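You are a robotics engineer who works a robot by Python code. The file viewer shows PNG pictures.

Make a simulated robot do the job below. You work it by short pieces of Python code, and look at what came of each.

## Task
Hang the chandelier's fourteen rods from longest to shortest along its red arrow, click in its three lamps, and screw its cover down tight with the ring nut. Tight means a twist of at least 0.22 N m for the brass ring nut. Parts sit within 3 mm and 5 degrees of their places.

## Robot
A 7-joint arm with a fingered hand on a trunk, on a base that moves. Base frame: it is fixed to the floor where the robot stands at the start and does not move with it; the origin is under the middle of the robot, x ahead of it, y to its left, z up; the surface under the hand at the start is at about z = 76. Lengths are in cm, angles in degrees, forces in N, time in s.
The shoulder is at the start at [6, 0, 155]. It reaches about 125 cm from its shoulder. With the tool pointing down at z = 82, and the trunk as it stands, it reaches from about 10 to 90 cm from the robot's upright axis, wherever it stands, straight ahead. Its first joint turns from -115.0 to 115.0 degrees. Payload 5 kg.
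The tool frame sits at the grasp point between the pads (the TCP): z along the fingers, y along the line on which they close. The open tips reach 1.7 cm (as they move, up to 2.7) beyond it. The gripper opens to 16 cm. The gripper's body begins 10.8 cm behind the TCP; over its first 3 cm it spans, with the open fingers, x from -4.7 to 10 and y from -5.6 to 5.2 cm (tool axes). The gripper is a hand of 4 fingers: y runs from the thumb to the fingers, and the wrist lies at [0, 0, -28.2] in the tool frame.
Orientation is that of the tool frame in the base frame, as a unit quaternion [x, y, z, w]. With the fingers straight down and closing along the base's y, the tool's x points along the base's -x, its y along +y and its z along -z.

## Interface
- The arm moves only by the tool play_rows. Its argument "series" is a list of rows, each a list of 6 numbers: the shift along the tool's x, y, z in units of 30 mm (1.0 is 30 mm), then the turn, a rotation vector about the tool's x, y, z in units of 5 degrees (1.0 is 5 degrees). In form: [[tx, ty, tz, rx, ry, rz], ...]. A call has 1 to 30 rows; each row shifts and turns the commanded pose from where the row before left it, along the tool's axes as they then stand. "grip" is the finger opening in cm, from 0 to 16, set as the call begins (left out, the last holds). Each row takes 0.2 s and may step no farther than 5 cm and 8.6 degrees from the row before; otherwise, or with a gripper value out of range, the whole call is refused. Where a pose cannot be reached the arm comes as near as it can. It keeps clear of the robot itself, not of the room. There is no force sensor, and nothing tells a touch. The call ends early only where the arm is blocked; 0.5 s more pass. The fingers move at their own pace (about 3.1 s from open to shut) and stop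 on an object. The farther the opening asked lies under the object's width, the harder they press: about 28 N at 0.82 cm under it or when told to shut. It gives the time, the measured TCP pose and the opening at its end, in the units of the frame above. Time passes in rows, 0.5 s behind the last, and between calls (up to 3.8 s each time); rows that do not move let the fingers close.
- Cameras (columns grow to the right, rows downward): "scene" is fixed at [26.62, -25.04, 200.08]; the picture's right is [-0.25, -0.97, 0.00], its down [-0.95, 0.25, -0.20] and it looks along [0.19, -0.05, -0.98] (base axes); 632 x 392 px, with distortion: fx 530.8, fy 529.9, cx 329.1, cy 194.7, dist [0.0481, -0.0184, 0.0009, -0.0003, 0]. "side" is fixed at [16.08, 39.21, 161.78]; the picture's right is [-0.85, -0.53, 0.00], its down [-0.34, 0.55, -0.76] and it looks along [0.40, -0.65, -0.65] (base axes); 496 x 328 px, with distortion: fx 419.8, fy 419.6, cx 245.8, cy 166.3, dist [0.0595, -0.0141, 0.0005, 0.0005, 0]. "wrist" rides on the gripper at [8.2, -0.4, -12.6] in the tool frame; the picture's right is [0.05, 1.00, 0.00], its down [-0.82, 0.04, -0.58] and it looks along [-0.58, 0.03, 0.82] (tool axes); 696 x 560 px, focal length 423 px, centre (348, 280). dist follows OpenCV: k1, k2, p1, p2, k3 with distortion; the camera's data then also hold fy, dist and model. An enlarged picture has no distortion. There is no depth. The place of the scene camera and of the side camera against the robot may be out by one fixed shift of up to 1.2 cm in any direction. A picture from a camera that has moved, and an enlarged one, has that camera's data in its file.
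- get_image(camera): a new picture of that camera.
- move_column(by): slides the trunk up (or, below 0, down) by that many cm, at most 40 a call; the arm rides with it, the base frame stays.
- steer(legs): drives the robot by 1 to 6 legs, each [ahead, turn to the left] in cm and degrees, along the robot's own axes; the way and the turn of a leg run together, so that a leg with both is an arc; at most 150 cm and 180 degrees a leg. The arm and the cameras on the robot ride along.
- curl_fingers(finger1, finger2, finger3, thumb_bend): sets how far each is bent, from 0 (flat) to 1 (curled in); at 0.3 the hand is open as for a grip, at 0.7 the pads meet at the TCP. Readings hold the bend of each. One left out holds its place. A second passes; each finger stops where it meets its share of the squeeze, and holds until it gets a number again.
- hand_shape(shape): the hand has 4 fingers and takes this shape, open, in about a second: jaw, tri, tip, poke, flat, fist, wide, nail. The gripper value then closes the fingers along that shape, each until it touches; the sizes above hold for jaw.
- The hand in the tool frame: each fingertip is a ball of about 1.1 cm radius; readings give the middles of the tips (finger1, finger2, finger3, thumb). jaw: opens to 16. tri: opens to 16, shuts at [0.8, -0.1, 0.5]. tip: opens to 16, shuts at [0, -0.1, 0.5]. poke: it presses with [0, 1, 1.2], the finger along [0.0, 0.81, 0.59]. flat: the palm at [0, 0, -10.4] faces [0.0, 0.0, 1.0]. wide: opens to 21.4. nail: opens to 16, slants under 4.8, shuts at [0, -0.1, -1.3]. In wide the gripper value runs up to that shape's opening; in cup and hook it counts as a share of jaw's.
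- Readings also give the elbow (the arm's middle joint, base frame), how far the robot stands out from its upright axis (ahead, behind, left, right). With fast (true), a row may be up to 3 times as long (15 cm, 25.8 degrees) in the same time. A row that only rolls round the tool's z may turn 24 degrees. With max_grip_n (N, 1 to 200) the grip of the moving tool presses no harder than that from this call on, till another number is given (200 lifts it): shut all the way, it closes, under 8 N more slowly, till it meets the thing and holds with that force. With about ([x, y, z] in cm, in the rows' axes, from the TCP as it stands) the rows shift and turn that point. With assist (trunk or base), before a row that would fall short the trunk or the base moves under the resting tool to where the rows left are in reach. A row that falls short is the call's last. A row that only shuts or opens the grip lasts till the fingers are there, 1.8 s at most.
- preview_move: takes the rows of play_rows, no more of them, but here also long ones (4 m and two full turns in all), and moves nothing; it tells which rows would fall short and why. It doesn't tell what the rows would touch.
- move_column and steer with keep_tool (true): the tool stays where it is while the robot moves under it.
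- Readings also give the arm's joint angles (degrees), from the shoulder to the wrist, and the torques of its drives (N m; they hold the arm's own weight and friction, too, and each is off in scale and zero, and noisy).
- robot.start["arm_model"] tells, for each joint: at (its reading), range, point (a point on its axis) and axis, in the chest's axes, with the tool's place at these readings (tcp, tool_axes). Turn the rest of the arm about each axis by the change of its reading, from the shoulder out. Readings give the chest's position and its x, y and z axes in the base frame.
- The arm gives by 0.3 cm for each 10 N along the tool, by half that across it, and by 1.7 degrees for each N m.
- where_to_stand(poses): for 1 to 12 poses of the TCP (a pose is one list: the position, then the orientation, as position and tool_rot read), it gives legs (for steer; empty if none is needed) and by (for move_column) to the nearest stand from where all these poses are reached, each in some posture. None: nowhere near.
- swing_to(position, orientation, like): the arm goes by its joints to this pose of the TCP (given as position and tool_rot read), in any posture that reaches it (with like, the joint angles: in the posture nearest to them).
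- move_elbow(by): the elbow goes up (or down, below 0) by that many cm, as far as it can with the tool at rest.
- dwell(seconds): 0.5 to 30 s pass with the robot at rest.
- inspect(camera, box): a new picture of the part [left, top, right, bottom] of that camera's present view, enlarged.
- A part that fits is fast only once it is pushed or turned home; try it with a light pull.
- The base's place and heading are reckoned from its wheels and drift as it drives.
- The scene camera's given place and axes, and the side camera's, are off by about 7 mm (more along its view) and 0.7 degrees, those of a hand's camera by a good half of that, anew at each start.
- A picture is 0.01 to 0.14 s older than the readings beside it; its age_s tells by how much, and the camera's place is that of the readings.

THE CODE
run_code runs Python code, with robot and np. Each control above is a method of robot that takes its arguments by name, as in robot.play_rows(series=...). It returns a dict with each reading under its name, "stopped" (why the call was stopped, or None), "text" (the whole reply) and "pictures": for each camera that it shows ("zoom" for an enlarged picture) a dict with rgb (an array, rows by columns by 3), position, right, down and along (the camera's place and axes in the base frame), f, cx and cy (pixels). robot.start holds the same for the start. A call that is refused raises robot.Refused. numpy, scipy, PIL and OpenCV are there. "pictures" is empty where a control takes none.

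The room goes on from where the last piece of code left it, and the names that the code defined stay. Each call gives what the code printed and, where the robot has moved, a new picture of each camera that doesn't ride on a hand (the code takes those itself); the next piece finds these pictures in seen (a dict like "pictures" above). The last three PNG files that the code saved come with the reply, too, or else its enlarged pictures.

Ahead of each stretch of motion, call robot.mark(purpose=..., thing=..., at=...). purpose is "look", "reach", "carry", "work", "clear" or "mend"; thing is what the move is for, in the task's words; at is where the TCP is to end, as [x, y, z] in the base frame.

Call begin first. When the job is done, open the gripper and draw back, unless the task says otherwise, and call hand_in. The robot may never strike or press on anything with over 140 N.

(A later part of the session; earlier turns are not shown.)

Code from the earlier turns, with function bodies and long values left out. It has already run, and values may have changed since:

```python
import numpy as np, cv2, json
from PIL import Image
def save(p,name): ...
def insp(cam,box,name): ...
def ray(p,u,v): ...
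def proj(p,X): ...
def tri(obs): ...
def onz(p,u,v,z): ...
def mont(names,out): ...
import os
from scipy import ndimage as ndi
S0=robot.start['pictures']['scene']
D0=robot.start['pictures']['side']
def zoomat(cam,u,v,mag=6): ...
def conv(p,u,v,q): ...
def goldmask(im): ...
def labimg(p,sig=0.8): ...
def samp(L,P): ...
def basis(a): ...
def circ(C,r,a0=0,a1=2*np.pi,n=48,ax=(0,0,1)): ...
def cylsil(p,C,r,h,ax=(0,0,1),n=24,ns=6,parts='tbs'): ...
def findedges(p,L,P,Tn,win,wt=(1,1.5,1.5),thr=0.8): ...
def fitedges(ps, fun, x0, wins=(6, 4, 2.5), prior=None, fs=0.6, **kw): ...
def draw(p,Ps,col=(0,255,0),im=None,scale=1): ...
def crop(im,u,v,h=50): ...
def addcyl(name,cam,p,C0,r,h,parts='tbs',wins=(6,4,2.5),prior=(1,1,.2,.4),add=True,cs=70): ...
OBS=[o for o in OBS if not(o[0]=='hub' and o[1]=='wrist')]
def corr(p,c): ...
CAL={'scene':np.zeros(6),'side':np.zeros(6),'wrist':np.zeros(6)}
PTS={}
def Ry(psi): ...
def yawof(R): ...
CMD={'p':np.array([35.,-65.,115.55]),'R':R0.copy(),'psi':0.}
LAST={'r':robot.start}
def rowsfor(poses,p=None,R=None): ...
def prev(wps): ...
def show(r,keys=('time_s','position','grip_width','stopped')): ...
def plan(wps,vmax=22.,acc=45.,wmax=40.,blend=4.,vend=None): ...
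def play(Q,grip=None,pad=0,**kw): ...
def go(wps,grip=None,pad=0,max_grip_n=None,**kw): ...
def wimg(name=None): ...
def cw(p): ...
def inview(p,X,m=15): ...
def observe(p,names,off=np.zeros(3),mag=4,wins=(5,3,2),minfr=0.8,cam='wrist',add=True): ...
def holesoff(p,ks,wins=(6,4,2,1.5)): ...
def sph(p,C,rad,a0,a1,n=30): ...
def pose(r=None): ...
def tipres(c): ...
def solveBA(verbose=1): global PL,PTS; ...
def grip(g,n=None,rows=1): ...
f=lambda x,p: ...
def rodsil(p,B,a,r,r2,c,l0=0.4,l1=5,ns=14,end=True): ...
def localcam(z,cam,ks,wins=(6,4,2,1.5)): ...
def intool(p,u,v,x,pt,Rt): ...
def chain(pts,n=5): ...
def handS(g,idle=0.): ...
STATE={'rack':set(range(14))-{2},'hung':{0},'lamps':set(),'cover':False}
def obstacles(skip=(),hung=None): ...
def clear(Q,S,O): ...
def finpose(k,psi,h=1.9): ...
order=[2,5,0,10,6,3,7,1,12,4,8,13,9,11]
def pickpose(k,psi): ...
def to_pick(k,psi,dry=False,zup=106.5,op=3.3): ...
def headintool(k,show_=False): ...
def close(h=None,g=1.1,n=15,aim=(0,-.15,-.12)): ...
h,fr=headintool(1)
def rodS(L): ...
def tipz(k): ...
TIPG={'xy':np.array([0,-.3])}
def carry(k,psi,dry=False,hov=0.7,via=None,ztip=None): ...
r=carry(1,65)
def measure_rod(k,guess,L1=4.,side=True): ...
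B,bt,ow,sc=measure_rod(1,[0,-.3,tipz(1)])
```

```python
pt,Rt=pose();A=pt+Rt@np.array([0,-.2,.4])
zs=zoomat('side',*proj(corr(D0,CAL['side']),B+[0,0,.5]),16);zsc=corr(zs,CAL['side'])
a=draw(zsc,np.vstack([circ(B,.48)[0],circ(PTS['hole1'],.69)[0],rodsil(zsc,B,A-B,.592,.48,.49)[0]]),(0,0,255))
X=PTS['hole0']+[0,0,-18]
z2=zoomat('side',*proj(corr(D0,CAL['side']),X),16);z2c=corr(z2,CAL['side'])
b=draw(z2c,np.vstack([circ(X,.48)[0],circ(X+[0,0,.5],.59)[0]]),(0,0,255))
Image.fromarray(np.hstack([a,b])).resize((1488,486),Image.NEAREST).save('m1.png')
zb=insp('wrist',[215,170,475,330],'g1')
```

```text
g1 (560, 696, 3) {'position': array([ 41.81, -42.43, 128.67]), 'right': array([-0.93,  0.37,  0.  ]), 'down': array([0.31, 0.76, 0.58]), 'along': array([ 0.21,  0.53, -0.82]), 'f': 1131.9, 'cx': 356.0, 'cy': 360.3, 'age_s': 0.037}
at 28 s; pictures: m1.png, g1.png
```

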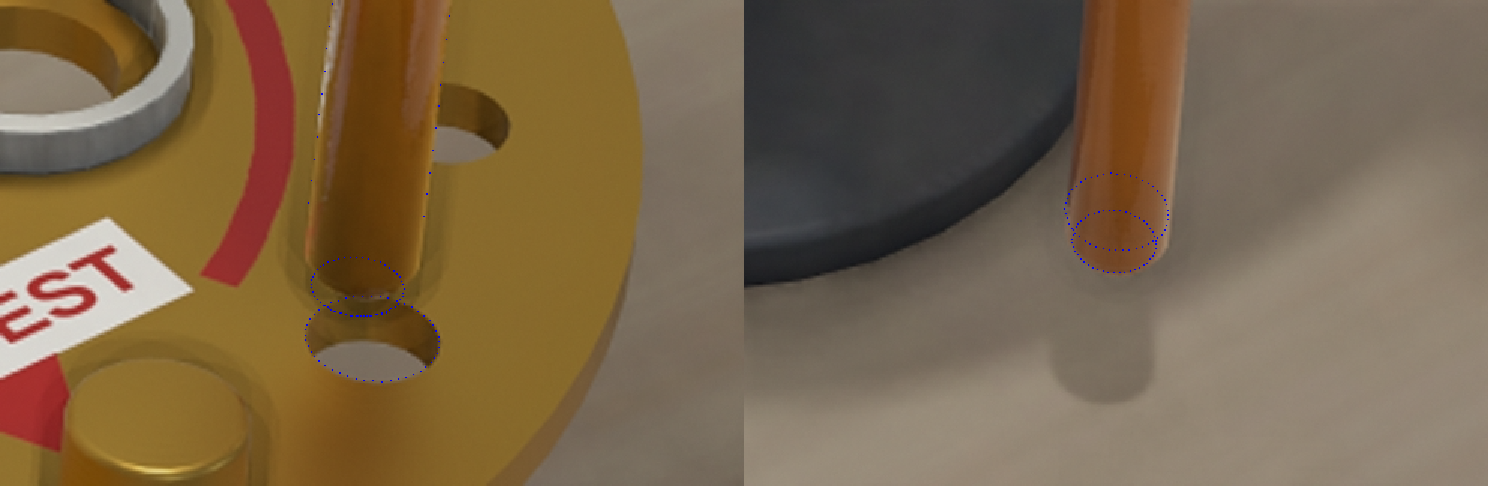

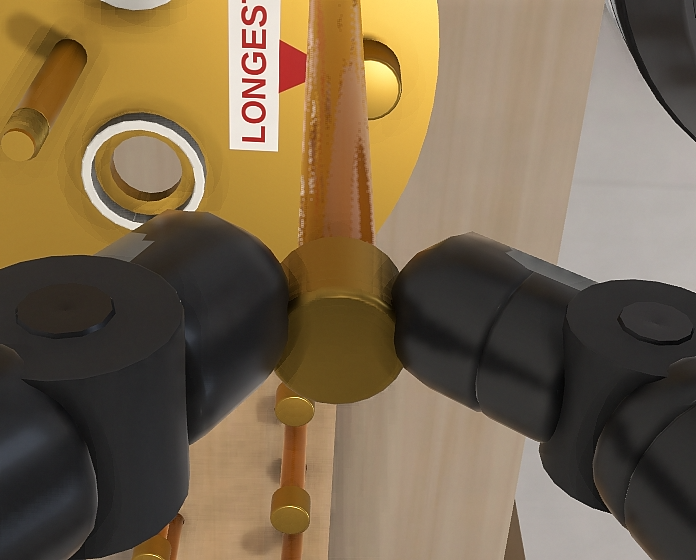

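```python
def align(k,B,h=0.3):
    d=PTS[f'hole{k}']-B;pt,Rt=pose();e=pt-CMD['p']
    t=CMD['p']+[d[0]+.4*e[0],d[1]+.4*e[1],min(0,d[2]+h+e[2])]
    return go([(t,CMD['psi'],2.5)],acc=12)
def lower(k,B,h=1.9):
    Hk=PTS[f'hole{k}'];p0=CMD['p'].copy();psi=CMD['psi'];d=Hk-B;pt,Rt=pose();e=pt-p0
    fin=finpose(k,psi,h)
    s0=p0+[.7*d[0]+.3*e[0],.7*d[1]+.3*e[1],min(-.1,d[2]+.1)]
    s1=s0+(fin-s0)*1.2/(s0[2]-fin[2])
    r=go([(s0,psi,3),(s1,psi,4),(fin,psi,13)],blend=.2,acc=25);return r
def insert(k,B,bt,sc,h=1.9):
    for it in range(3):
        d=PTS[f'hole{k}']-B
        assert sc>.6 and np.hypot(*d[:2])<1.0
        if np.hypot(*d[:2])<.115: break
        align(k,B,.35);B,bt,ow,sc=measure_rod(k,bt)
    assert np.hypot(*(PTS[f'hole{k}']-B)[:2])<.14
    r=lower(k,B,h);print(r['fingertips'])
    z=zoomat('wrist',345,270,2.2);a=np.array(z['rgb']).astype(np.uint8)
    z=zoomat('side',*proj(corr(D0,CAL['side']),PTS[f'hole{k}']+[0,0,-6]),3);b=np.array(z['rgb']).astype(np.uint8)
    Image.fromarray(np.hstack([cv2.resize(a,(403,324)),b])).save('in.png')
B,bt,ow,sc=measure_rod(1,[0,-.4,18.18])
insert(1,B,bt,sc)
```

```text
local wrist [1, 2] [0.05 0.02] 0.22 1.0
score 1.00 med 0.05 tip-hole [ 0.21 -0.05  0.76] tip in tool [-0.01 -0.49 18.18] side resid [-0.03 -0.02] 0.78
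{'time_s': 28.8, 'position': [44.54, -34.78, 115.45], 'grip_width': 1.79, 'stopped': None} yaw 65.1 tilt [-0.13 -0.22] err [-0.03  0.02 -0.04]
 local wrist [1, 2] [0.01 0.05] 0.02 0.99
score 1.00 med 0.04 tip-hole [-0.02  0.03  0.31] tip in tool [-0.13 -0.51 18.18] side resid [-0.07  0.08] 0.89
{'time_s': 31.2, 'position': [44.9, -34.92, 98.85], 'grip_width': 1.78, 'stopped': None} yaw 65.1 tilt [-0.13 -0.22] err [ 0.05 -0.02 -0.01]
[[3.08, 9.43, 0.41], [0.1, 1.58, 0.47], [-2.98, 9.54, 0.41], [0.02, -1.98, 0.41]]
at 31 s; pictures: scene, side, rod.png, in.png
```

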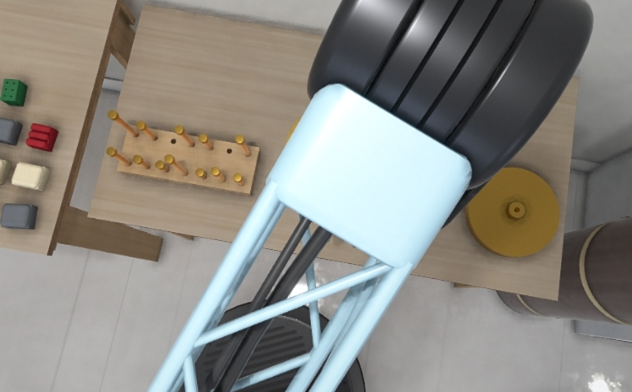

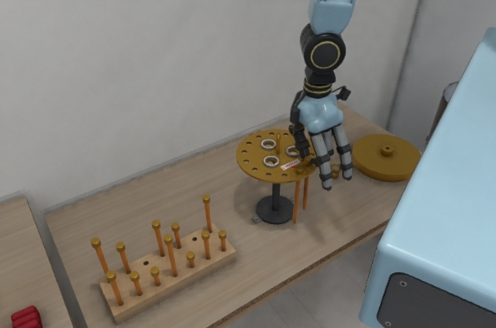

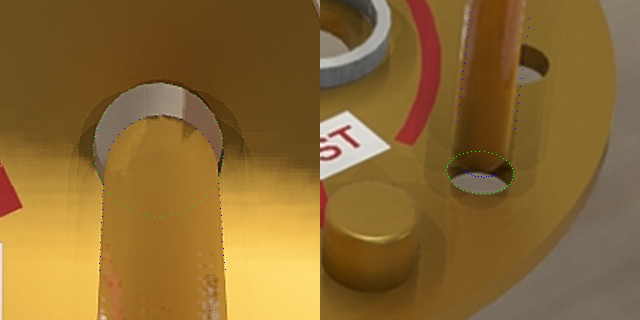

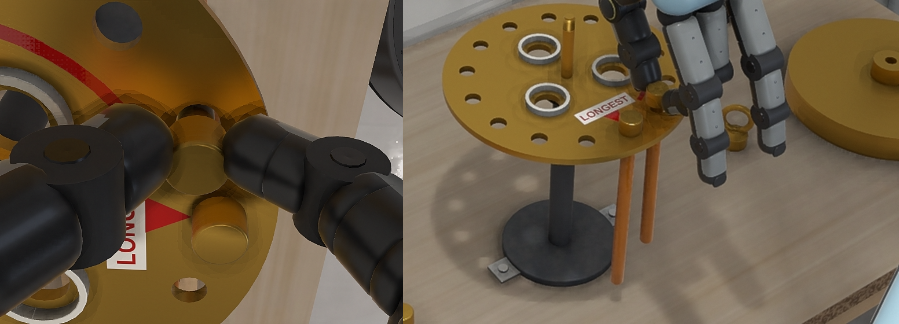

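```python
TIPG['xy']=np.array([-.08,-.5])
def tipz(k): return 19.36-.9*k-0.15
def pickpose(k,psi):
    X=PTS[f'rod{order[k]}'];g=X+Ry(psi)@np.array([0,.15,0]);g[2]=X[2]-.03;return g
def release(k,op=3.3):
    robot.mark(purpose='clear',thing=f'rod number {k+1} by length',at=[float(a) for a in CMD['p']])
    STATE['hung'].add(k);return grip(op)
def fetch(k,psi_pick,psi_place,**kw):
    to_pick(k,psi_pick)
    h,fr=headintool(k);assert fr>.7 and abs(h[0])<.35 and abs(h[1]+.15)<.35
    r=close(None);assert 1.3<r['grip_width']<2.3
    r=carry(k,psi_place,**kw);assert 1.3<r['grip_width']<2.1
    return measure_rod(k,[*TIPG['xy'],tipz(k)])
release(1)
B,bt,ow,sc=fetch(2,63,63)
```

```text
{'time_s': 32.7, 'position': [44.94, -34.9, 98.89], 'grip_width': 3.26, 'stopped': None} yaw 65.1 tilt [-0.13 -0.22] err [ 0.09 -0.    0.03]
[[3.07, 12.27, -1.26], [0.04, 2.55, 0.59], [-3.02, 12.26, -1.27], [-0.03, -2.91, 0.37]]
clear [('sock1', 0.25), ('head1', 0.48), ('rod0', 0.52)] 19
{'time_s': 37.0, 'position': [73.65, 7.85, 94.39], 'grip_width': 3.32, 'stopped': None} yaw 63.2 tilt [-0.16  0.04] err [0.07 0.07 0.02]
head [-0.06  0.06  0.  ] in tool [ 0.07 -0.03 -0.01] 0.24 1.0
{'time_s': 38.4, 'position': [73.63, 7.83, 94.42], 'grip_width': 1.6, 'stopped': None} yaw 63.2 tilt [-0.1  -0.06] err [0.05 0.05 0.05]
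[[3.0, 11.2, -0.46], [0.09, 1.76, 0.52], [-2.91, 11.19, -0.51], [0.08, -1.86, 0.31]] [0.13, 0.67, 0.13, 0.66]
blend 16 rod [('head1', 2.18), ('sock0', 2.55), ('sock1', 2.77)] hand [('rod7', 4.07), ('rod1', 4.31), ('rod8', 7.67)] 22
{'time_s': 43.6, 'position': [45.58, -38.68, 115.13], 'grip_width': 1.5, 'stopped': None} yaw 62.8 tilt [0. 0.] err [ 0.13 -0.19  0.06]
 local wrist [2, 3] [-0.04 -0.03] 0.02 0.97
score 0.91 med 0.29 tip-hole [-0.07 -0.2   0.76] tip in tool [ 0.02 -0.33 17.41] side resid [ 0.   -0.06] 0.89
at 44 s; pictures: scene, side, rod.png
```

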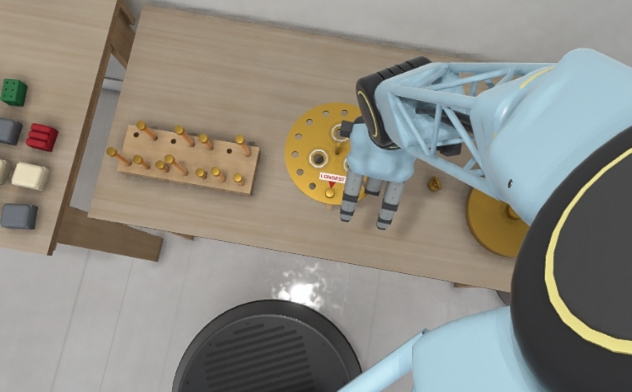

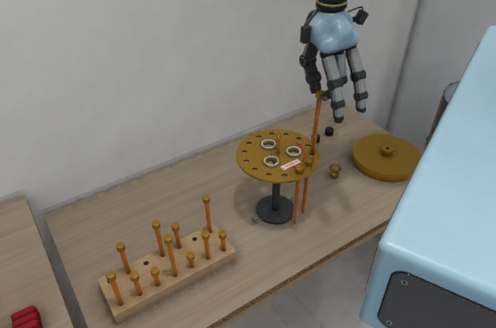

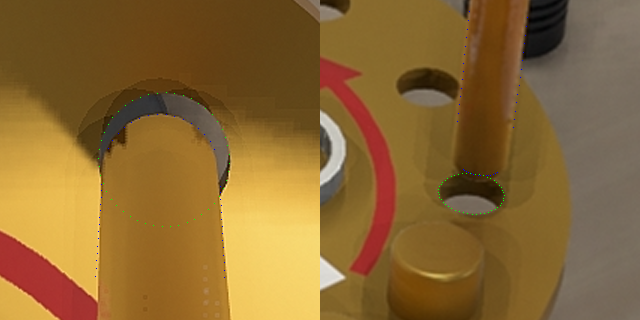

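```python
def align(k,B,h=0.3):
    d=PTS[f'hole{k}']-B;pt,Rt=pose();e=pt-CMD['p']
    t=CMD['p']+[d[0]+.75*e[0],d[1]+.75*e[1],min(0,d[2]+h+e[2])]
    return go([(t,CMD['psi'],2.5)],acc=12)
def lower(k,B,h=1.9):
    Hk=PTS[f'hole{k}'];p0=CMD['p'].copy();psi=CMD['psi'];d=Hk-B;pt,Rt=pose();e=pt-p0
    fin=finpose(k,psi,h)
    s0=p0+[.8*d[0]+.5*e[0],.8*d[1]+.5*e[1],min(-.1,d[2]+.1)]
    s1=s0+(fin-s0)*1.2/(s0[2]-fin[2])
    r=go([(s0,psi,3),(s1,psi,4),(fin,psi,13)],blend=.2,acc=25);return r
def insert(k,B,bt,sc,h=1.88):
    for it in range(3):
        d=PTS[f'hole{k}']-B;e=pose()[0]-CMD['p']
        assert sc>.6 and np.hypot(*d[:2])<1.0
        if np.hypot(*d[:2])<.115 and np.hypot(*e[:2])<.16: break
        align(k,B,.35);B,bt,ow,sc=measure_rod(k,bt)
    assert np.hypot(*(PTS[f'hole{k}']-B)[:2])<.14
    r=lower(k,B,h);print(r['fingertips'])
    z=zoomat('wrist',345,270,2.2);a=np.array(z['rgb']).astype(np.uint8)
    z=zoomat('side',*proj(corr(D0,CAL['side']),PTS[f'hole{k}']+[0,0,-6]),3);b=np.array(z['rgb']).astype(np.uint8)
    Image.fromarray(np.hstack([cv2.resize(a,(403,324)),b])).save('in.png')
insert(2,B,bt,sc,1.92)
for ps in (82,88):
    print(prev([(finpose(3,ps)+[0,0,17],ps),(finpose(3,ps),ps)])['text'][:200])
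print(LAST['r']['text'])
```

```text
{'time_s': 44.4, 'position': [45.69, -38.6, 114.62], 'grip_width': 1.5, 'stopped': None} yaw 62.8 tilt [-0.16  0.04] err [ 0.08 -0.16 -0.1 ]
 local wrist [2, 3] [0.05 0.05] 0.16 0.97
score 0.93 med 0.29 tip-hole [ 0.1  -0.11  0.25] tip in tool [-0.03 -0.42 17.41] side resid [-0.02 -0.05] 0.87
{'time_s': 44.6, 'position': [45.68, -38.59, 114.65], 'grip_width': 1.5, 'stopped': None} yaw 62.8 tilt [0. 0.] err [ 0.1  -0.14 -0.07]
 local wrist [2, 3] [0.05 0.05] 0.18 0.99
score 0.93 med 0.31 tip-hole [ 0.08 -0.11  0.28] tip in tool [-0.01 -0.38 17.41] side resid [-0.04 -0.07] 0.89
{'time_s': 44.9, 'position': [45.68, -38.6, 114.65], 'grip_width': 1.5, 'stopped': None} yaw 62.8 tilt [0. 0.] err [ 0.11 -0.15 -0.07]
 local wrist [2, 3] [0.05 0.05] 0.23 0.96
score 1.00 med 0.26 tip-hole [ 0.09 -0.12  0.28] tip in tool [-0.01 -0.38 17.41] side resid [-0.05 -0.08] 0.8
Traceback (most recent call last):
  File "code37", line 23, in <module>
    insert(2,B,bt,sc,1.92)
    ~~~~~~^^^^^^^^^^^^^^^^
  File "code37", line 18, in insert
    assert np.hypot(*(PTS[f'hole{k}']-B)[:2])<.14
           ^^^^^^^^^^^^^^^^^^^^^^^^^^^^^^^^^^^^^^
AssertionError
at 45 s; pictures: scene, side, rod.png
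```

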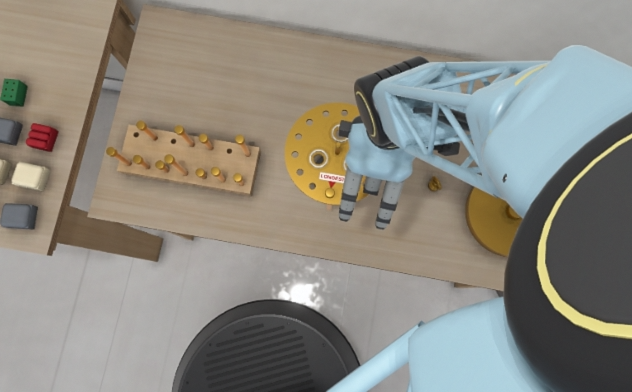

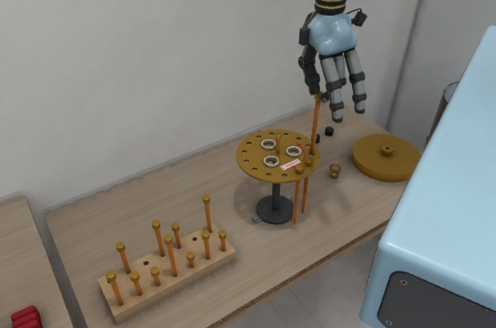

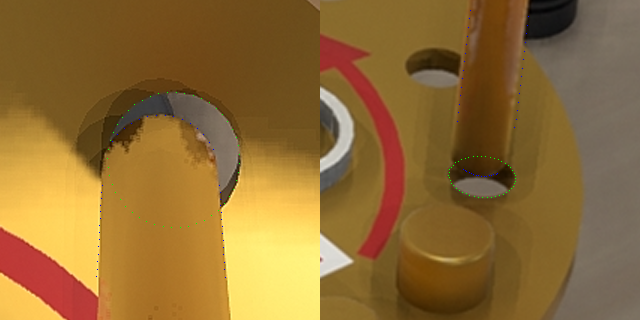

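```python
def align(k,B,h=0.3):
    d=PTS[f'hole{k}']-B;pt,Rt=pose();e=pt-CMD['p']
    t=CMD['p']+[d[0]+.15*e[0],d[1]+.15*e[1],min(0,d[2]+h)]
    return go([(t,CMD['psi'],2.5)],acc=12)
def lower(k,B,h=1.9):
    Hk=PTS[f'hole{k}'];p0=CMD['p'].copy();psi=CMD['psi'];d=Hk-B;pt,Rt=pose();e=pt-p0
    fin=finpose(k,psi,h)-[.5*e[0],.5*e[1],0]
    s0=p0+[d[0]+.15*e[0],d[1]+.15*e[1],min(-.05,d[2]+.25)]
    s1=s0+(fin-s0)*1.3/(s0[2]-fin[2])
    r=go([(s0,psi,1.5),(s1,psi,4),(fin,psi,13)],blend=.1,acc=25);return r
def insert(k,B,bt,sc,h=1.88):
    for it in range(2):
        d=PTS[f'hole{k}']-B
        assert sc>.6 and np.hypot(*d[:2])<1.0
        if np.hypot(*d[:2])<.17: break
        align(k,B,.4);B,bt,ow,sc=measure_rod(k,bt)
    assert np.hypot(*(PTS[f'hole{k}']-B)[:2])<.2
    r=lower(k,B,h);print(r['fingertips'])
    z=zoomat('wrist',345,270,2.2);a=np.array(z['rgb']).astype(np.uint8)
    z=zoomat('side',*proj(corr(D0,CAL['side']),PTS[f'hole{k}']+[0,0,-6]),3);b=np.array(z['rgb']).astype(np.uint8)
    Image.fromarray(np.hstack([cv2.resize(a,(403,324)),b])).save('in.png')
B,bt,ow,sc=measure_rod(2,[0,-.4,17.45])
insert(2,B,bt,sc,1.92)
for ps in (82,88):
    print(prev([(finpose(3,ps)+[0,0,17],ps),(finpose(3,ps),ps)])['text'][:200])
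print(LAST['r']['text'])
```

```text
local wrist [2, 3] [0.05 0.05] 0.23 0.99
score 0.91 med 0.26 tip-hole [ 0.09 -0.11  0.24] tip in tool [-0.02 -0.38 17.45] side resid [-0.05 -0.03] 0.83
{'time_s': 47.3, 'position': [45.85, -38.68, 98.9], 'grip_width': 1.51, 'stopped': None} yaw 62.8 tilt [0. 0.] err [ 0.15 -0.2   0.02]
[[3.03, 9.47, 0.54], [0.03, 1.72, 0.57], [-2.93, 9.52, 0.49], [0.02, -1.74, 0.47]]
every row is in reach
fingertips at the last pose, as now bent (base frame): [[38.4, -43.2, 98.4], [46.6, -41.4, 98.3], [39.2, -37.3, 98.4], [50.0, -41.8, 98.5]]
every row is in reach
fingertips at the last pose, as now bent (base frame): [[38.6, -44.3, 98.4], [46.5, -41.6, 98.3], [38.8, -38.3, 98.4], [50.0, -41.7, 98.5]]
time_s: 47.3
position: [45.85, -38.68, 98.9]
tool_rot: [-0.521, 0.854, 0.0, 0.0]
grip_width: 1.51
shape: tip
bend: [0.27, 0.67, 0.27, 0.67]
fingertips: [[3.03, 9.47, 0.54], [0.03, 1.72, 0.57], [-2.93, 9.52, 0.49], [0.02, -1.74, 0.47]]
joint angles: [56.5, 65.9, 14.0, 110.3, -71.0, 13.6, -132.9]
joint torques: [-0.13, -50.38, 8.67, -1.37, 0.79, 0.16, -0.28]
elbow: [32.95, -38.84, 171.43]
joints allow a turn about the tool's z of: [360.0, -40.0]
trunk travel left (down, up): [-90.5, 8.5]
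robot x, y, heading: [0.41, -0.55, 0.4]
stands out: [53.2, 31.0, 35.0, 48.7]
chest position: [0.08, -0.0, 155.01]
chest axes: [[1.0, 0.0, -0.0001], [0.0, 1.0, 0.0001], [0.0001, -0.0001, 1.0]]
at 47 s; pictures: scene, side, rod.png, in.png
```

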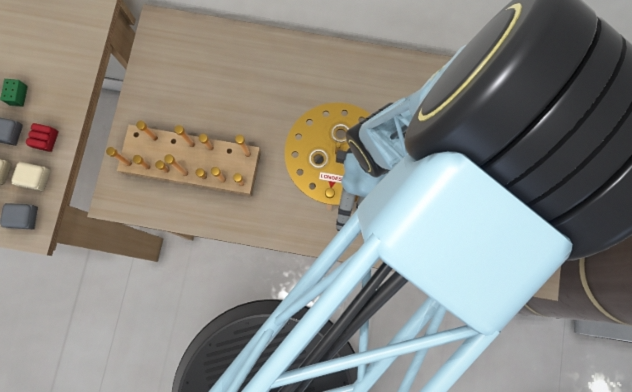

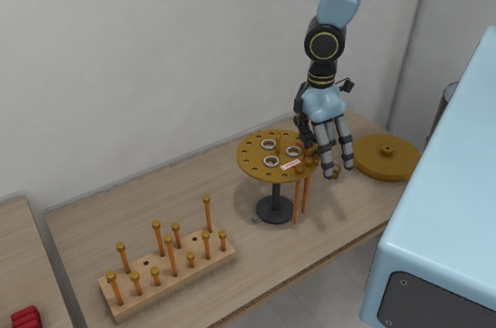

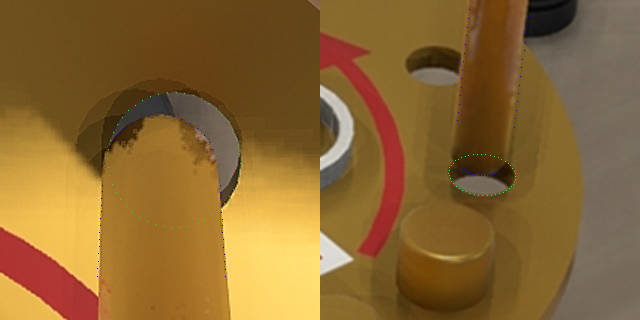

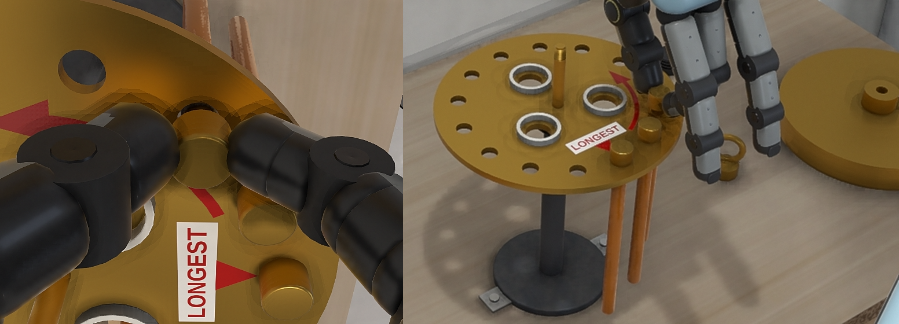

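```python
TIPG['xy']=np.array([-.04,-.42]);CMD['p']=CMD['p']+[.06,-.03,0]
release(2)
B,bt,ow,sc=fetch(3,75,87)
```

```text
{'time_s': 49.1, 'position': [45.84, -38.71, 98.9], 'grip_width': 3.49, 'stopped': None} yaw 62.8 tilt [0. 0.] err [ 0.08 -0.2   0.02]
[[2.92, 12.43, -1.54], [-0.02, 2.72, 0.59], [-3.04, 12.34, -1.51], [0.09, -2.87, 0.43]]
clear [('head2', 0.46), ('sock1', 0.49), ('rod10', 0.51)] 16
{'time_s': 52.8, 'position': [61.43, -1.27, 93.53], 'grip_width': 3.49, 'stopped': None} yaw 74.9 tilt [-0.07  0.09] err [-0.26  0.01  0.05]
head [-0.05 -0.    0.  ] in tool [-0.05 -0.36  0.02] 0.47 1.0
{'time_s': 54.2, 'position': [61.47, -1.25, 93.54], 'grip_width': 1.59, 'stopped': None} yaw 75.0 tilt [0.02 0.16] err [-0.22  0.03  0.06]
[[2.98, 11.71, -0.81], [-0.03, 1.72, 0.52], [-3.07, 11.65, -0.78], [0.01, -2.0, 0.35]] [0.07, 0.67, 0.07, 0.66]
blend 16 rod [('post', 1.79), ('sock0', 2.5), ('sock1', 2.5)] hand [('rod3', 3.15), ('rod4', 6.66), ('rod9', 7.28)] 19
{'time_s': 58.9, 'position': [47.7, -41.65, 114.2], 'grip_width': 1.55, 'stopped': None} yaw 86.8 tilt [-0.33 -0.15] err [-0.22 -0.07  0.03]
 local wrist [3, 4] [ 0.11 -0.06] 0.22 1.0
score 0.96 med 0.38 tip-hole [-0.28 -0.28  0.73] tip in tool [ 0.13 -0.46 16.51] side resid [-0.03 -0.13] 0.91
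at 59 s; pictures: scene, side, rod.png
```

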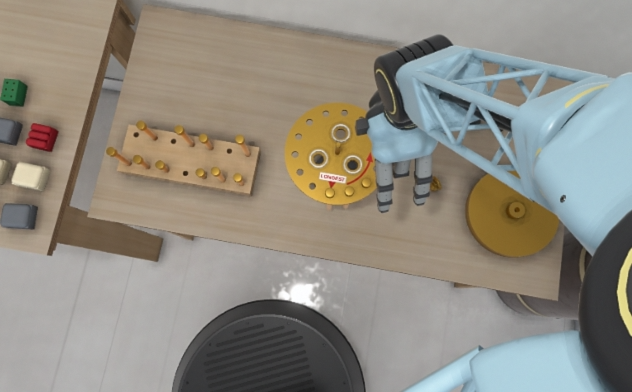

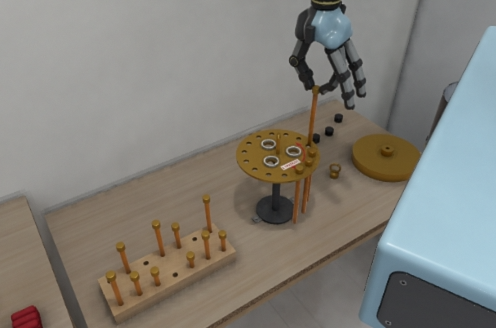

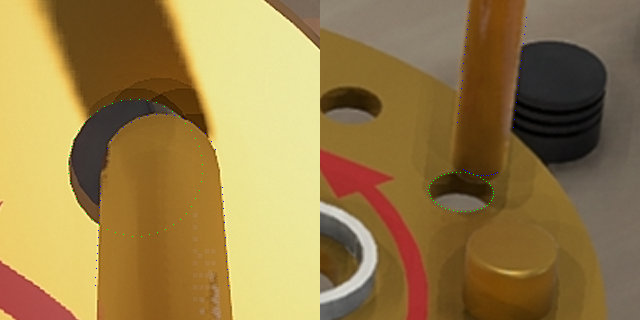

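```python
def anchor(w=.6):
    e=pose()[0]-CMD['p'];CMD['p']=CMD['p']+w*e
anchor()
insert(3,B,bt,sc)
print(LAST['r']['joint angles'])
```

```text
{'time_s': 59.9, 'position': [48.12, -41.45, 113.91], 'grip_width': 1.55, 'stopped': None} yaw 86.8 tilt [-0.33 -0.15] err [ 0.07 -0.11  0.06]
 local wrist [3, 4] [0.19 0.02] 0.1 0.99
score 0.85 med 0.46 tip-hole [ 0.09 -0.12  0.44] tip in tool [ 0.17 -0.41 16.51] side resid [ 0.01 -0.26] 0.98
{'time_s': 62.4, 'position': [48.28, -41.6, 98.89], 'grip_width': 1.55, 'stopped': None} yaw 86.8 tilt [-0.25 -0.07] err [ 0.18 -0.1   0.05]
[[2.95, 9.54, 0.55], [-0.03, 1.72, 0.52], [-3.02, 9.54, 0.5], [-0.02, -1.84, 0.3]]
[66.1, 70.3, 26.1, 104.7, -75.0, 25.6, -160.1]
at 62 s; pictures: scene, side, rod.png, in.png
```

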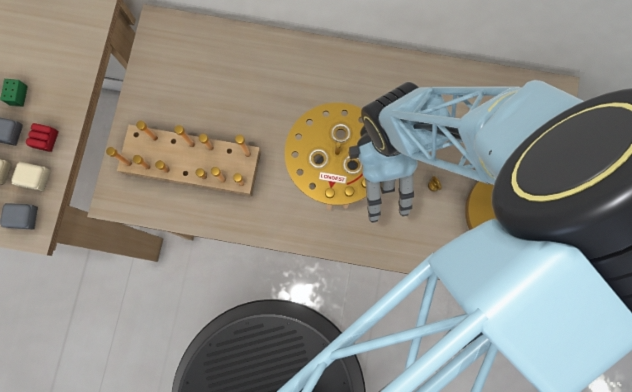

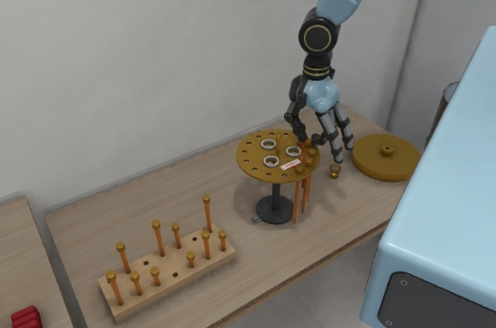

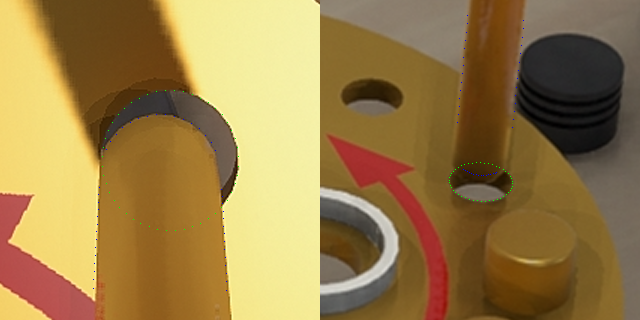

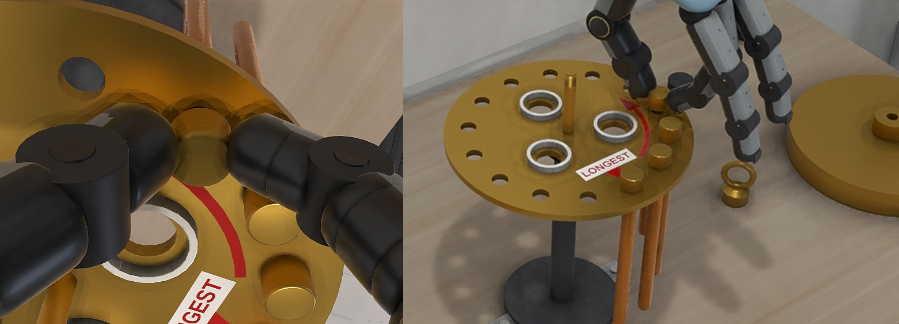

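```python
def to_pick(k,psi,dry=False,zup=106.5,op=3.4):
    g=pickpose(k,psi);p0=CMD['p'].copy();ps0=CMD['psi']
    for zz,b0 in ((102.5,2),(104,2.5),(zup,3),(zup+2,3)):
        wps=[([p0[0],p0[1],zz],ps0,18),([g[0],g[1],max(g[2]+9,zz-4)],psi),([g[0],g[1],g[2]+2],psi,16),(g,psi,8)]
        Q=plan(wps,blend=[b0,6,.5]);Qa=np.vstack([np.r_[p0,ps0],Q]);c=clear(Qa,handS(op),obstacles(skip=['plate']))
        i0=int(np.argmax(Qa[:,2]>p0[2]+2.4));i1=len(Qa)-int(np.argmax(Qa[::-1,2]>g[2]+2.2))
        c2=clear(Qa[i0:i1],handS(op),obstacles());c3=clear(Qa[-1:],handS(1.5,[0,.5]),obstacles(skip=[f'rod{order[k]}']))
        c4=clear(Qa[i0:],handS(op),{'plate':obstacles()['plate']})
        if c2[0][1]>.9 and c[0][1]>.1: break
    print('zz',zz,'clear',c,'mid',c2,'shut',c3,c4,len(Q))
    if dry: return Q
    assert c[0][1]>.1 and c2[0][1]>.5 and c3[0][1]>.3 and c4[0][1]>.5
    robot.mark(purpose='reach',thing=f'rod number {k+1} by length',at=[float(a) for a in g])
    return play(Q)
def fetch(k,psi_pick,psi_place,**kw):
    anchor(.5);to_pick(k,psi_pick)
    h,fr=headintool(k);assert fr>.7 and abs(h[0])<.35 and abs(h[1]+.15)<.35
    r=close(None);assert 1.3<r['grip_width']<2.3
    anchor(.5);r=carry(k,psi_place,**kw);assert 1.3<r['grip_width']<2.1
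    return measure_rod(k,[*TIPG['xy'],tipz(k)])
release(3)
Q=to_pick(4,-35,dry=True)
print(prev([(Q[len(Q)//2,:3],Q[len(Q)//2,3]),(pickpose(4,-35),-35),(pickpose(4,-35)+[0,0,22],-60),(finpose(4,-170)+[0,0,17],-170),(finpose(4,-170),-170)])['text'][:300])
for ps in range(-200,-150,5): print(ps,clear(np.r_[finpose(4,ps),ps],handS(3.4,[0,1]),obstacles(skip=['plate'])))
```

```text
{'time_s': 63.9, 'position': [48.29, -41.58, 98.93], 'grip_width': 3.36, 'stopped': None} yaw 86.8 tilt [-0.33 -0.15] err [ 0.19 -0.08  0.09]
[[3.04, 12.27, -1.27], [0.04, 2.57, 0.62], [-3.01, 12.36, -1.28], [-0.03, -2.88, 0.37]]
zz 108.5 clear [('head3', 0.49), ('rod6', 0.56), ('head2', 0.69)] mid [('rod6', 1.5), ('head3', 2.59), ('post', 2.61)] shut [('rod3', 0.58), ('plate', 3.4), ('rod4', 4.2)] [('plate', 2.94)] 23
every row is in reach
fingertips at the last pose, as now bent (base frame): [[57.1, -55.0, 100.2], [52.4, -45.9, 98.3], [51.2, -56.0, 100.2], [51.5, -40.5, 98.5]]
-200 [('post', 0.71), ('sock1', 1.32), ('head3', 2.28)]
-195 [('post', 0.54), ('sock1', 1.15), ('head3', 2.08)]
-190 [('post', 0.53), ('sock1', 1.0), ('head3', 1.87)]
-185 [('post', 0.66), ('sock1', 0.88), ('head3', 1.66)]
-180 [('sock1', 0.78), ('post', 0.91), ('head3', 1.44)]
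-175 [('sock1', 0.71), ('head3', 1.21), ('post', 1.27)]
-170 [('sock1', 0.66), ('head3', 0.99), ('post', 1.69)]
-165 [('sock1', 0.65), ('head3', 0.75), ('post', 2.16)]
-160 [('head3', 0.52), ('sock1', 0.67), ('post', 2.65)]
-155 [('head3', 0.29), ('sock1', 0.73), ('head2', 2.69)]
at 64 s; pictures: scene, side
```

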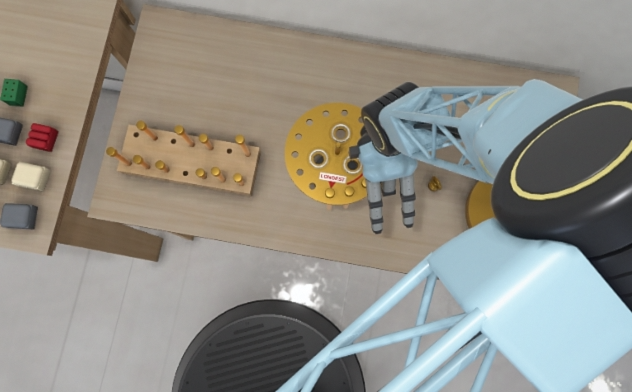

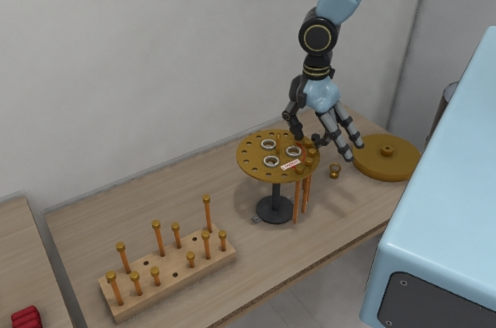

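```python
for ps in (-70,-60,-50,-40): print(ps,clear(np.r_[pickpose(4,ps),ps],handS(3.4,[0,.5,1]),obstacles(skip=['rod6'])))
B,bt,ow,sc=fetch(4,-52,-166,via=(58.5,-37.5))
```

```text
-70 [('rod3', 4.28), ('rod4', 4.4), ('plate', 5.08)]
-60 [('rod3', 2.65), ('rod4', 3.49), ('plate', 4.24)]
-50 [('rod3', 1.12), ('rod4', 2.99), ('plate', 3.56)]
-40 [('rod3', 0.43), ('rod4', 2.9), ('plate', 3.09)]
zz 108.5 clear [('head3', 0.56), ('rod6', 0.56), ('head2', 0.72)] mid [('rod6', 1.52), ('post', 2.55), ('head3', 2.61)] shut [('rod3', 1.41), ('plate', 4.06), ('rod4', 4.44)] [('plate', 3.59)] 25
{'time_s': 69.4, 'position': [62.8, -16.04, 92.6], 'grip_width': 3.37, 'stopped': None} yaw -52.0 tilt [-0.26  0.25] err [0.02 0.07 0.02]
head [-0.36  0.17  0.  ] in tool [ 0.31 -0.39 -0.01] 0.3 1.0
{'time_s': 71.0, 'position': [62.83, -16.03, 92.59], 'grip_width': 1.91, 'stopped': None} yaw -52.0 tilt [-0.21  0.1 ] err [0.05 0.08 0.01]
[[3.06, 10.74, -0.14], [-0.04, 1.54, 0.48], [-3.07, 10.69, -0.12], [-0.03, -1.97, 0.35]] [0.15, 0.68, 0.15, 0.66]
blend 16 rod [('sock2', 2.5), ('plate', 3.13), ('post', 3.41)] hand [('rod3', 1.47), ('plate', 4.11), ('rod4', 4.76)] 20
{'time_s': 75.7, 'position': [52.1, -43.7, 113.39], 'grip_width': 1.8, 'stopped': None} yaw -165.7 tilt [-0.1  -0.13] err [ 0.19 -0.16  0.12]
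 local wrist [4] [-0.01  0.21] 0.12 0.96
score 0.72 med 0.52 tip-hole [ 0.53 -0.52  0.82] tip in tool [ 0.23 -0.01 15.61] side resid [ 0.04 -0.12] 0.96
at 76 s; pictures: scene, side, rod.png
```

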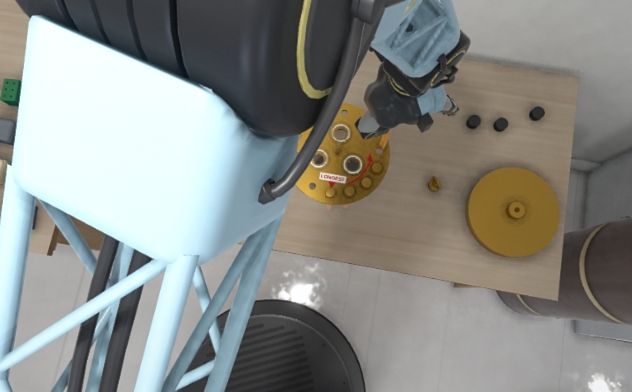

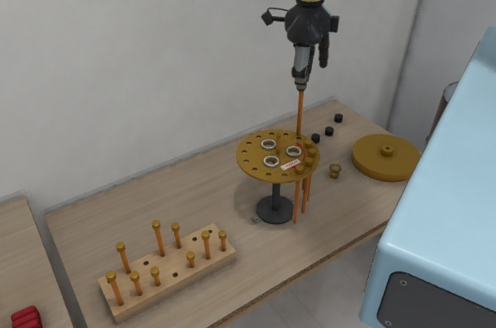

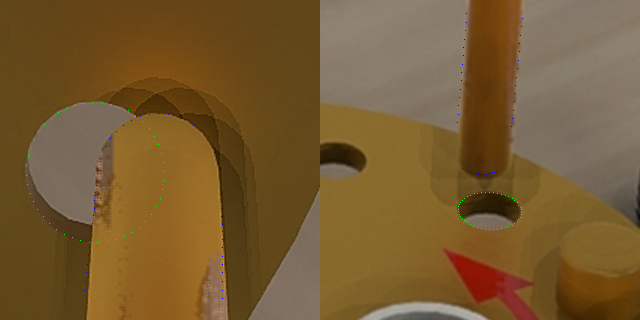

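```python
p=wimg('w5');ks=[5,6,7,8,9,10,11,12,13]
off=holesoff(p,ks)
o=observe(p,[f'hole{k}' for k in ks],off);os.remove('obs.png');os.remove('w5.png')
s=solveBA(2)
```

```text
off [0.   0.24 0.01] 0.03714500953159979 1.0
hole5 [-0.01  0.22  0.01] 0.693 0.11 1.0 True
hole12 [-0.02  0.22  0.01] 0.692 0.06 1.0 True
hole13 [-0.02  0.22  0.01] 0.692 0.04 1.0 True
cost 15.2 270 tip [-2.18  0.14]
scene [-0.18 -0.53  0.21 -0.72  0.62 -0.1 ] sd [0.11 0.13 0.25 0.06 0.06 0.07]
side [ 0.46 -0.61 -1.15  0.13 -0.5   0.72] sd [0.12 0.19 0.19 0.04 0.06 0.06]
wrist [ 0.04 -0.12 -0.    0.    0.33 -0.13] sd [0.04 0.14 0.2  0.07 0.08 0.08]
plate [ 53.49 -34.76  96.94   8.48 155.28] [0.03 0.04 0.24 0.01 0.07] rod2 [69.95 -0.19 96.18]
[('hole6', 'scene', 0.8), ('hole8', 'scene', 0.7), ('hole8', 'side', 0.7), ('hole11', 'scene', 0.6)]
hub [ 34.33 -72.05  81.38] [0.06 0.07 0.25]
lamp0 [ 57.56 -70.22  78.69] [0.07 0.08 0.25]
lamp1 [ 55.23 -76.29  78.69] [0.07 0.08 0.25]
lamp2 [ 55.66 -85.51  78.69] [0.08 0.1  0.25]
post [ 53.49 -34.76 103.13] [0.04 0.04 0.24]
rod0 [73.63  7.78 94.39] [0.07 0.08 0.24]
rod1 [71.79  3.8  89.91] [0.07 0.07 0.24]
rod10 [61.77 -1.25 93.5 ] [0.06 0.06 0.24]
rod11 [59.95 -5.23 84.51] [0.06 0.06 0.25]
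rod12 [58.1  -9.21 89.01] [0.05 0.05 0.24]
rod13 [ 56.28 -13.2   86.31] [0.05 0.05 0.24]
rod2 [69.95 -0.19 96.18] [0.06 0.06 0.24]
rod3 [68.11 -4.16 91.7 ] [0.06 0.06 0.24]
rod4 [66.27 -8.15 88.12] [0.06 0.06 0.24]
rod5 [ 64.45 -12.14  95.28] [0.05 0.05 0.24]
rod6 [ 62.61 -16.12  92.6 ] [0.05 0.05 0.24]
rod7 [67.28 10.7  90.81] [0.07 0.08 0.24]
rod8 [65.45  6.72 87.21] [0.07 0.07 0.24]
rod9 [63.61  2.74 85.4 ] [0.06 0.07 0.25]
sock0 [ 53.12 -30.78  97.54] [0.04 0.05 0.25]
sock1 [ 50.23 -37.06  97.54] [0.04 0.05 0.25]
sock2 [ 57.11 -36.42  97.55] [0.05 0.05 0.25]
pose res [[ 0.    0.01  0.   -0.01  0.01  0.  ]
 [ 0.03  0.01 -0.04  0.03 -0.04  0.01]
 [-0.03 -0.01 -0.08  0.   -0.01 -0.02]
 [ 0.02  0.01  0.07 -0.04  0.07 -0.01]
 [ 0.02  0.    0.   -0.    0.02  0.03]
 [-0.01 -0.03  0.04  0.02 -0.01 -0.  ]]
at 76 s; pictures: hoff.png
```

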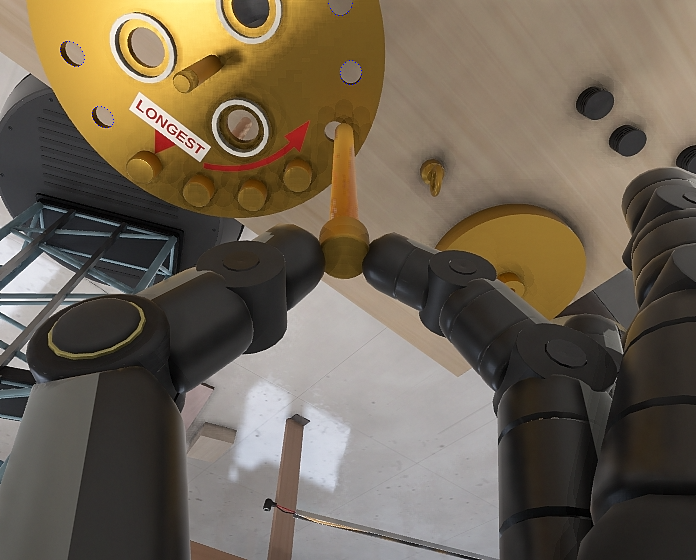

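```python
def heldhead(ztop=-.12):
    pt,Rt=pose();X=pt+Rt@np.array([0,-.15,ztop]);z=zoomat('wrist',345,262,3);zc=cw(z)
    def f(x,p):
        C=np.array([x[0],x[1],X[2]]);e1,e2,_=basis((0,0,1));v=p['position']-C;ph=np.arctan2(v@e2,v@e1)
        a=circ(C,.935,ph+np.pi-.9,ph+np.pi+.9,20);b=circ(C-[0,0,1.355],.935,ph-.8,ph+.8,20);return np.vstack([a[0],b[0]]),np.vstack([a[1],b[1]])
    x,m,fr=fitedges(zc,f,X[:2],wins=(20,10,5,3));h=Rt.T@(np.r_[x,X[2]]-pt);print(' held head',h,round(m,2),round(fr,2))
    return h if fr>.6 and abs(h[0])<.6 and abs(h[1]+.15)<.4 else np.array([0,-.15,ztop])
HELD={'h':np.array([0,-.15,0])}
def measure_rod(k,guess,L1=4.,side=True):
    HELD['h']=h=heldhead()
    pt,Rt=pose();A=pt+Rt@h;B0=pt+Rt@np.array(guess);Hk=PTS[f'hole{k}']
    W=cw(wimg());zw=zoomat('wrist',*proj(W,(B0+Hk)/2+[0,0,.5]),4.5 if guess[2]>11 else 3.2);zwc,ow=localcam(zw,'wrist',[k,(k+1)%14] if k<13 else [k])
    A=A-[ow[0],ow[1],0]
    zs=zoomat('side',*proj(corr(D0,CAL['side']),B0+[0,0,.5]),6);zsc=corr(zs,CAL['side'])
    L1=min(L1,guess[2]-4.5)
    f=lambda x,p:rodsil(p,np.r_[x[:2],B0[2]],A-np.r_[x[:2],B0[2]],.592,.48,.49,l1=L1)
    Lw=labimg(zwc);Ls=labimg(zsc)
    G=[np.linalg.norm(np.stack([ndi.sobel(L[...,c],a) for c in range(3) for a in(0,1)],-1),axis=-1) for L in(Lw,Ls)]
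    G=[cv2.GaussianBlur(np.minimum(g,25),(0,0),1.2) for g in G]
    best=(-1,)
    for dx in np.arange(-.9,.91,.04):
        for dy in np.arange(-.9,.91,.04):
            b=B0+Rt@np.array([dx,dy,0]);s_=0
            for p,g,w in zip((zwc,zsc),G,(1,.6 if side else 0)):
                if w: uv=proj(p,f(b,p)[0]);s_+=w*ndi.map_coordinates(g,[uv[:,1],uv[:,0]],order=1).mean()
            if s_>best[0]:best=(s_,b)
    x,m,fr=fitedges(zwc,f,best[1][:2],wins=(4,3,2),prior=[.3,.3]);B=np.r_[x,B0[2]]
    sc=findedges(zwc,Lw,*f(x,zwc),1.5,thr=.8)[2].mean()*fr
    g=lambda y,p:rodsil(p,B+y[0]*zsc['right']+[0,0,y[1]],A-B,.592,.48,.49,l1=L1)
    y,m2,fr2=fitedges(zsc,g,[0,0],wins=(4,3,2),prior=[.3,.3])
    ims=[]
    for p in (zwc,zsc):
        s_=2 if p is not zwc else 1.5
        a=draw(p,f(x,p)[0],(0,0,255),scale=s_);a=draw(p,circ(Hk,.69)[0],(0,255,0),a,scale=s_);ims.append(crop(a,*(proj(p,B)*s_),160))
    Image.fromarray(np.hstack(ims)).save('rod.png')
    print('score %.2f med %.2f'%(sc,m),'tip-hole',B-Hk,'tip in tool',Rt.T@(B-pt),'side resid',y,round(fr2,2))
    HELD['ow']=ow
    return B,Rt.T@(B-pt),ow,sc
def lower(k,B,h=1.9):
    Hk=PTS[f'hole{k}'];p0=CMD['p'].copy();psi=CMD['psi'];d=Hk-B;pt,Rt=pose();e=pt-p0
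    fin=Hk-Ry(psi)@np.r_[HELD['h'][:2],0]-[.5*e[0],.5*e[1],0]+.5*np.r_[HELD['ow'],0];fin[2]=PL[2]+h
    s0=p0+[d[0]+.15*e[0],d[1]+.15*e[1],min(-.05,d[2]+.25)]
    s1=s0+(fin-s0)*1.3/(s0[2]-fin[2])
    r=go([(s0,psi,1.5),(s1,psi,4),(fin,psi,13)],blend=.1,acc=25);return r
B,bt,ow,sc=measure_rod(4,[.2,-.1,15.7])
insert(4,B,bt,sc)
```

```text
held head [ 0.09 -0.32 -0.12] 1.59 0.36
 local wrist [4] [-0.01  0.04] 0.01 1.0
score 0.98 med 0.21 tip-hole [ 0.5  -0.52  0.74] tip in tool [ 0.21 -0.12 15.7 ] side resid [ 0.01 -0.04] 0.98
{'time_s': 76.9, 'position': [51.55, -43.18, 113.05], 'grip_width': 1.8, 'stopped': None} yaw -165.7 tilt [-0.1  -0.13] err [ 0.12 -0.13  0.13]
 held head [-0.15  0.24 -0.12] 0.72 0.56
 local wrist [4] [0.04 0.12] 0.15 0.97
score 1.00 med 0.21 tip-hole [-0.07 -0.02  0.4 ] tip in tool [ 0.18 -0.1  15.7 ] side resid [ 0.02 -0.17] 0.89
{'time_s': 79.2, 'position': [51.76, -43.16, 99.04], 'grip_width': 1.8, 'stopped': None} yaw -165.7 tilt [-0.21 -0.14] err [ 0.01 -0.09  0.22]
[[3.06, 10.0, 0.3], [-0.02, 1.7, 0.49], [-2.99, 10.02, 0.27], [-0.03, -1.97, 0.35]]
at 79 s; pictures: scene, side, rod.png, in.png
```

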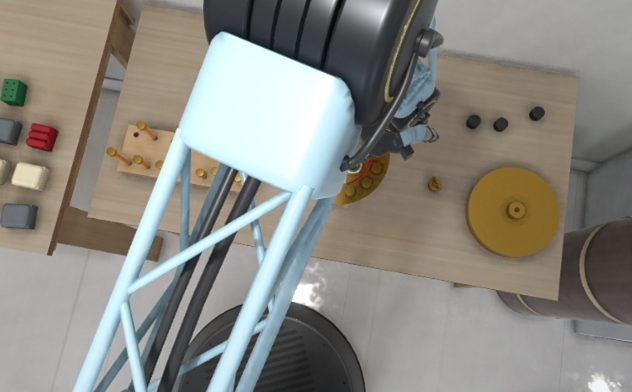

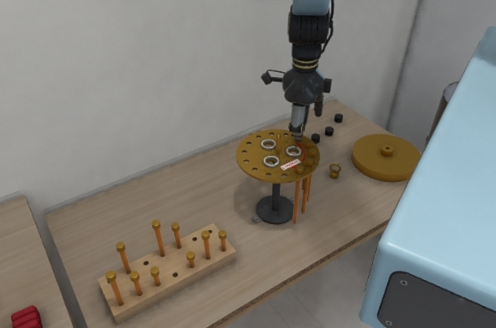

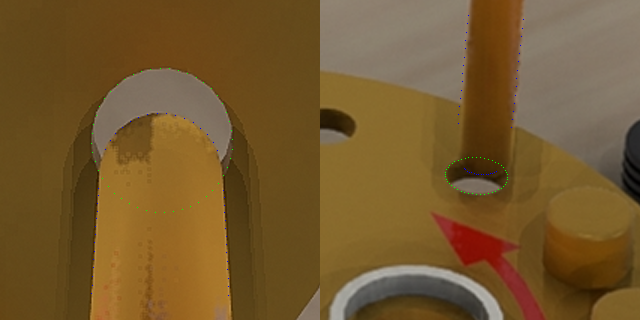

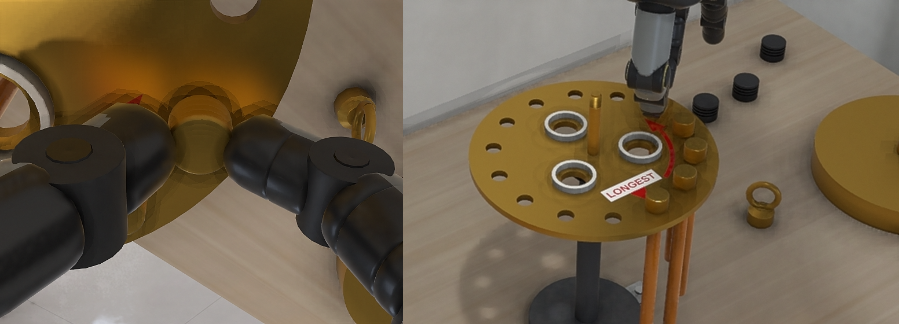

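```python
q=corr(S0,CAL['scene']);a,b=onz(q,143,5,76.6),onz(q,580,75,76.6);n=np.cross(b-a,[0,0,1]);n/=np.linalg.norm(n)
print('far edge',a,b,'rod3 to edge',abs((PTS['rod3']-a)@n),'hole7',abs((PTS['hole7']-a)@n))
def headintool(k):
    n=f'rod{order[k]}';pt,Rt=pose();X=PTS[n]
    z=zoomat('wrist',*proj(cw(wimg()),X),2.5);zc=cw(z)
    f=lambda x,p:cylsil(p,[x[0],x[1],X[2]],x[2],1.355)
    x,m,fr=fitedges(zc,f,[*X[:2],.935],wins=(16,10,6,3,2),prior=[1,1,.01]);C=np.array([*x[:2],X[2]]);h=Rt.T@(C-pt)
    print('head',C-X,'r',round(x[2],3),'in tool',h,round(m,2),round(fr,2))
    if fr>.9 and np.linalg.norm(C-X)<.4: OBS.append((n,'wrist',{a:b for a,b in z.items() if a!='rgb'},*proj(zc,C)))
    Image.fromarray(crop(draw(zc,f(x,zc)[0],(0,0,255)),*proj(zc,C),160)).save('head.png')
    return h,fr
release(4)
anchor(.5);to_pick(5,-118)
h,fr=headintool(5)
o=observe(wimg(),[f'rod{i}' for i in STATE['rack'] if i!=3],mag=2.5,wins=(12,8,5,3,2),minfr=.9)
s=solveBA()
pt,Rt=pose();print(Rt.T@(PTS['rod3']-pt))
```

```text
far edge [107.58   0.53  76.6 ] [ 62.66 -99.4   76.6 ] rod3 to edge 34.077937489334765 hole7 26.394373055846494
{'time_s': 81.0, 'position': [51.83, -43.07, 98.94], 'grip_width': 3.34, 'stopped': None} yaw -165.7 tilt [-0.1  -0.13] err [0.08 0.   0.12]
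[[2.95, 12.29, -1.26], [0.03, 2.6, 0.51], [-2.99, 12.22, -1.28], [-0.01, -2.87, 0.37]]
zz 106.5 clear [('head4', 0.44), ('sock1', 0.52), ('rod3', 0.56)] mid [('post', 1.18), ('rod3', 1.52), ('head4', 2.57)] shut [('rod4', 3.59), ('rod1', 6.81), ('rod9', 7.07)] [('plate', 3.62)] 17
{'time_s': 84.9, 'position': [68.3, -4.18, 91.67], 'grip_width': 3.35, 'stopped': None} yaw -118.0 tilt [-0.04 -0.16] err [ 0.06  0.05 -0.  ]
head [-0.09  0.28  0.  ] r 0.934 in tool [ 0.13 -0.38 -0.03] 0.24 1.0
rod4 [-0.09  0.3   0.  ] 0.935 0.2 0.98 True
rod9 [-0.1   0.28  0.  ] 0.932 0.2 0.98 True
rod11 [-0.04  0.13  0.  ] 0.7 0.52 0.57 False
rod12 [-0.1   0.25  0.  ] 0.921 0.24 0.97 True
rod13 [-0.12  0.28  0.  ] 0.927 0.2 0.97 True
cost 20.2 286 tip [-2.64  0.01]
scene [-0.17 -0.52  0.14 -0.74  0.59 -0.19] sd [0.1  0.12 0.25 0.06 0.05 0.06]
side [ 0.55 -0.54 -1.29  0.12 -0.57  0.66] sd [0.1  0.19 0.18 0.04 0.06 0.05]
wrist [ 0.07 -0.1   0.05  0.02  0.38 -0.2 ] sd [0.04 0.14 0.19 0.06 0.07 0.07]
plate [ 53.48 -34.7   96.89   8.49 155.37] [0.03 0.03 0.24 0.01 0.07] rod2 [69.91 -0.06 96.12]
[('hole6', 'scene', 0.8), ('rod12', 'side', 0.8), ('hole8', 'scene', 0.8), ('hole8', 'side', 0.7)]
[ 0.02 -0.27  0.03]
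at 85 s; pictures: scene, side, head.png, obs.png
```

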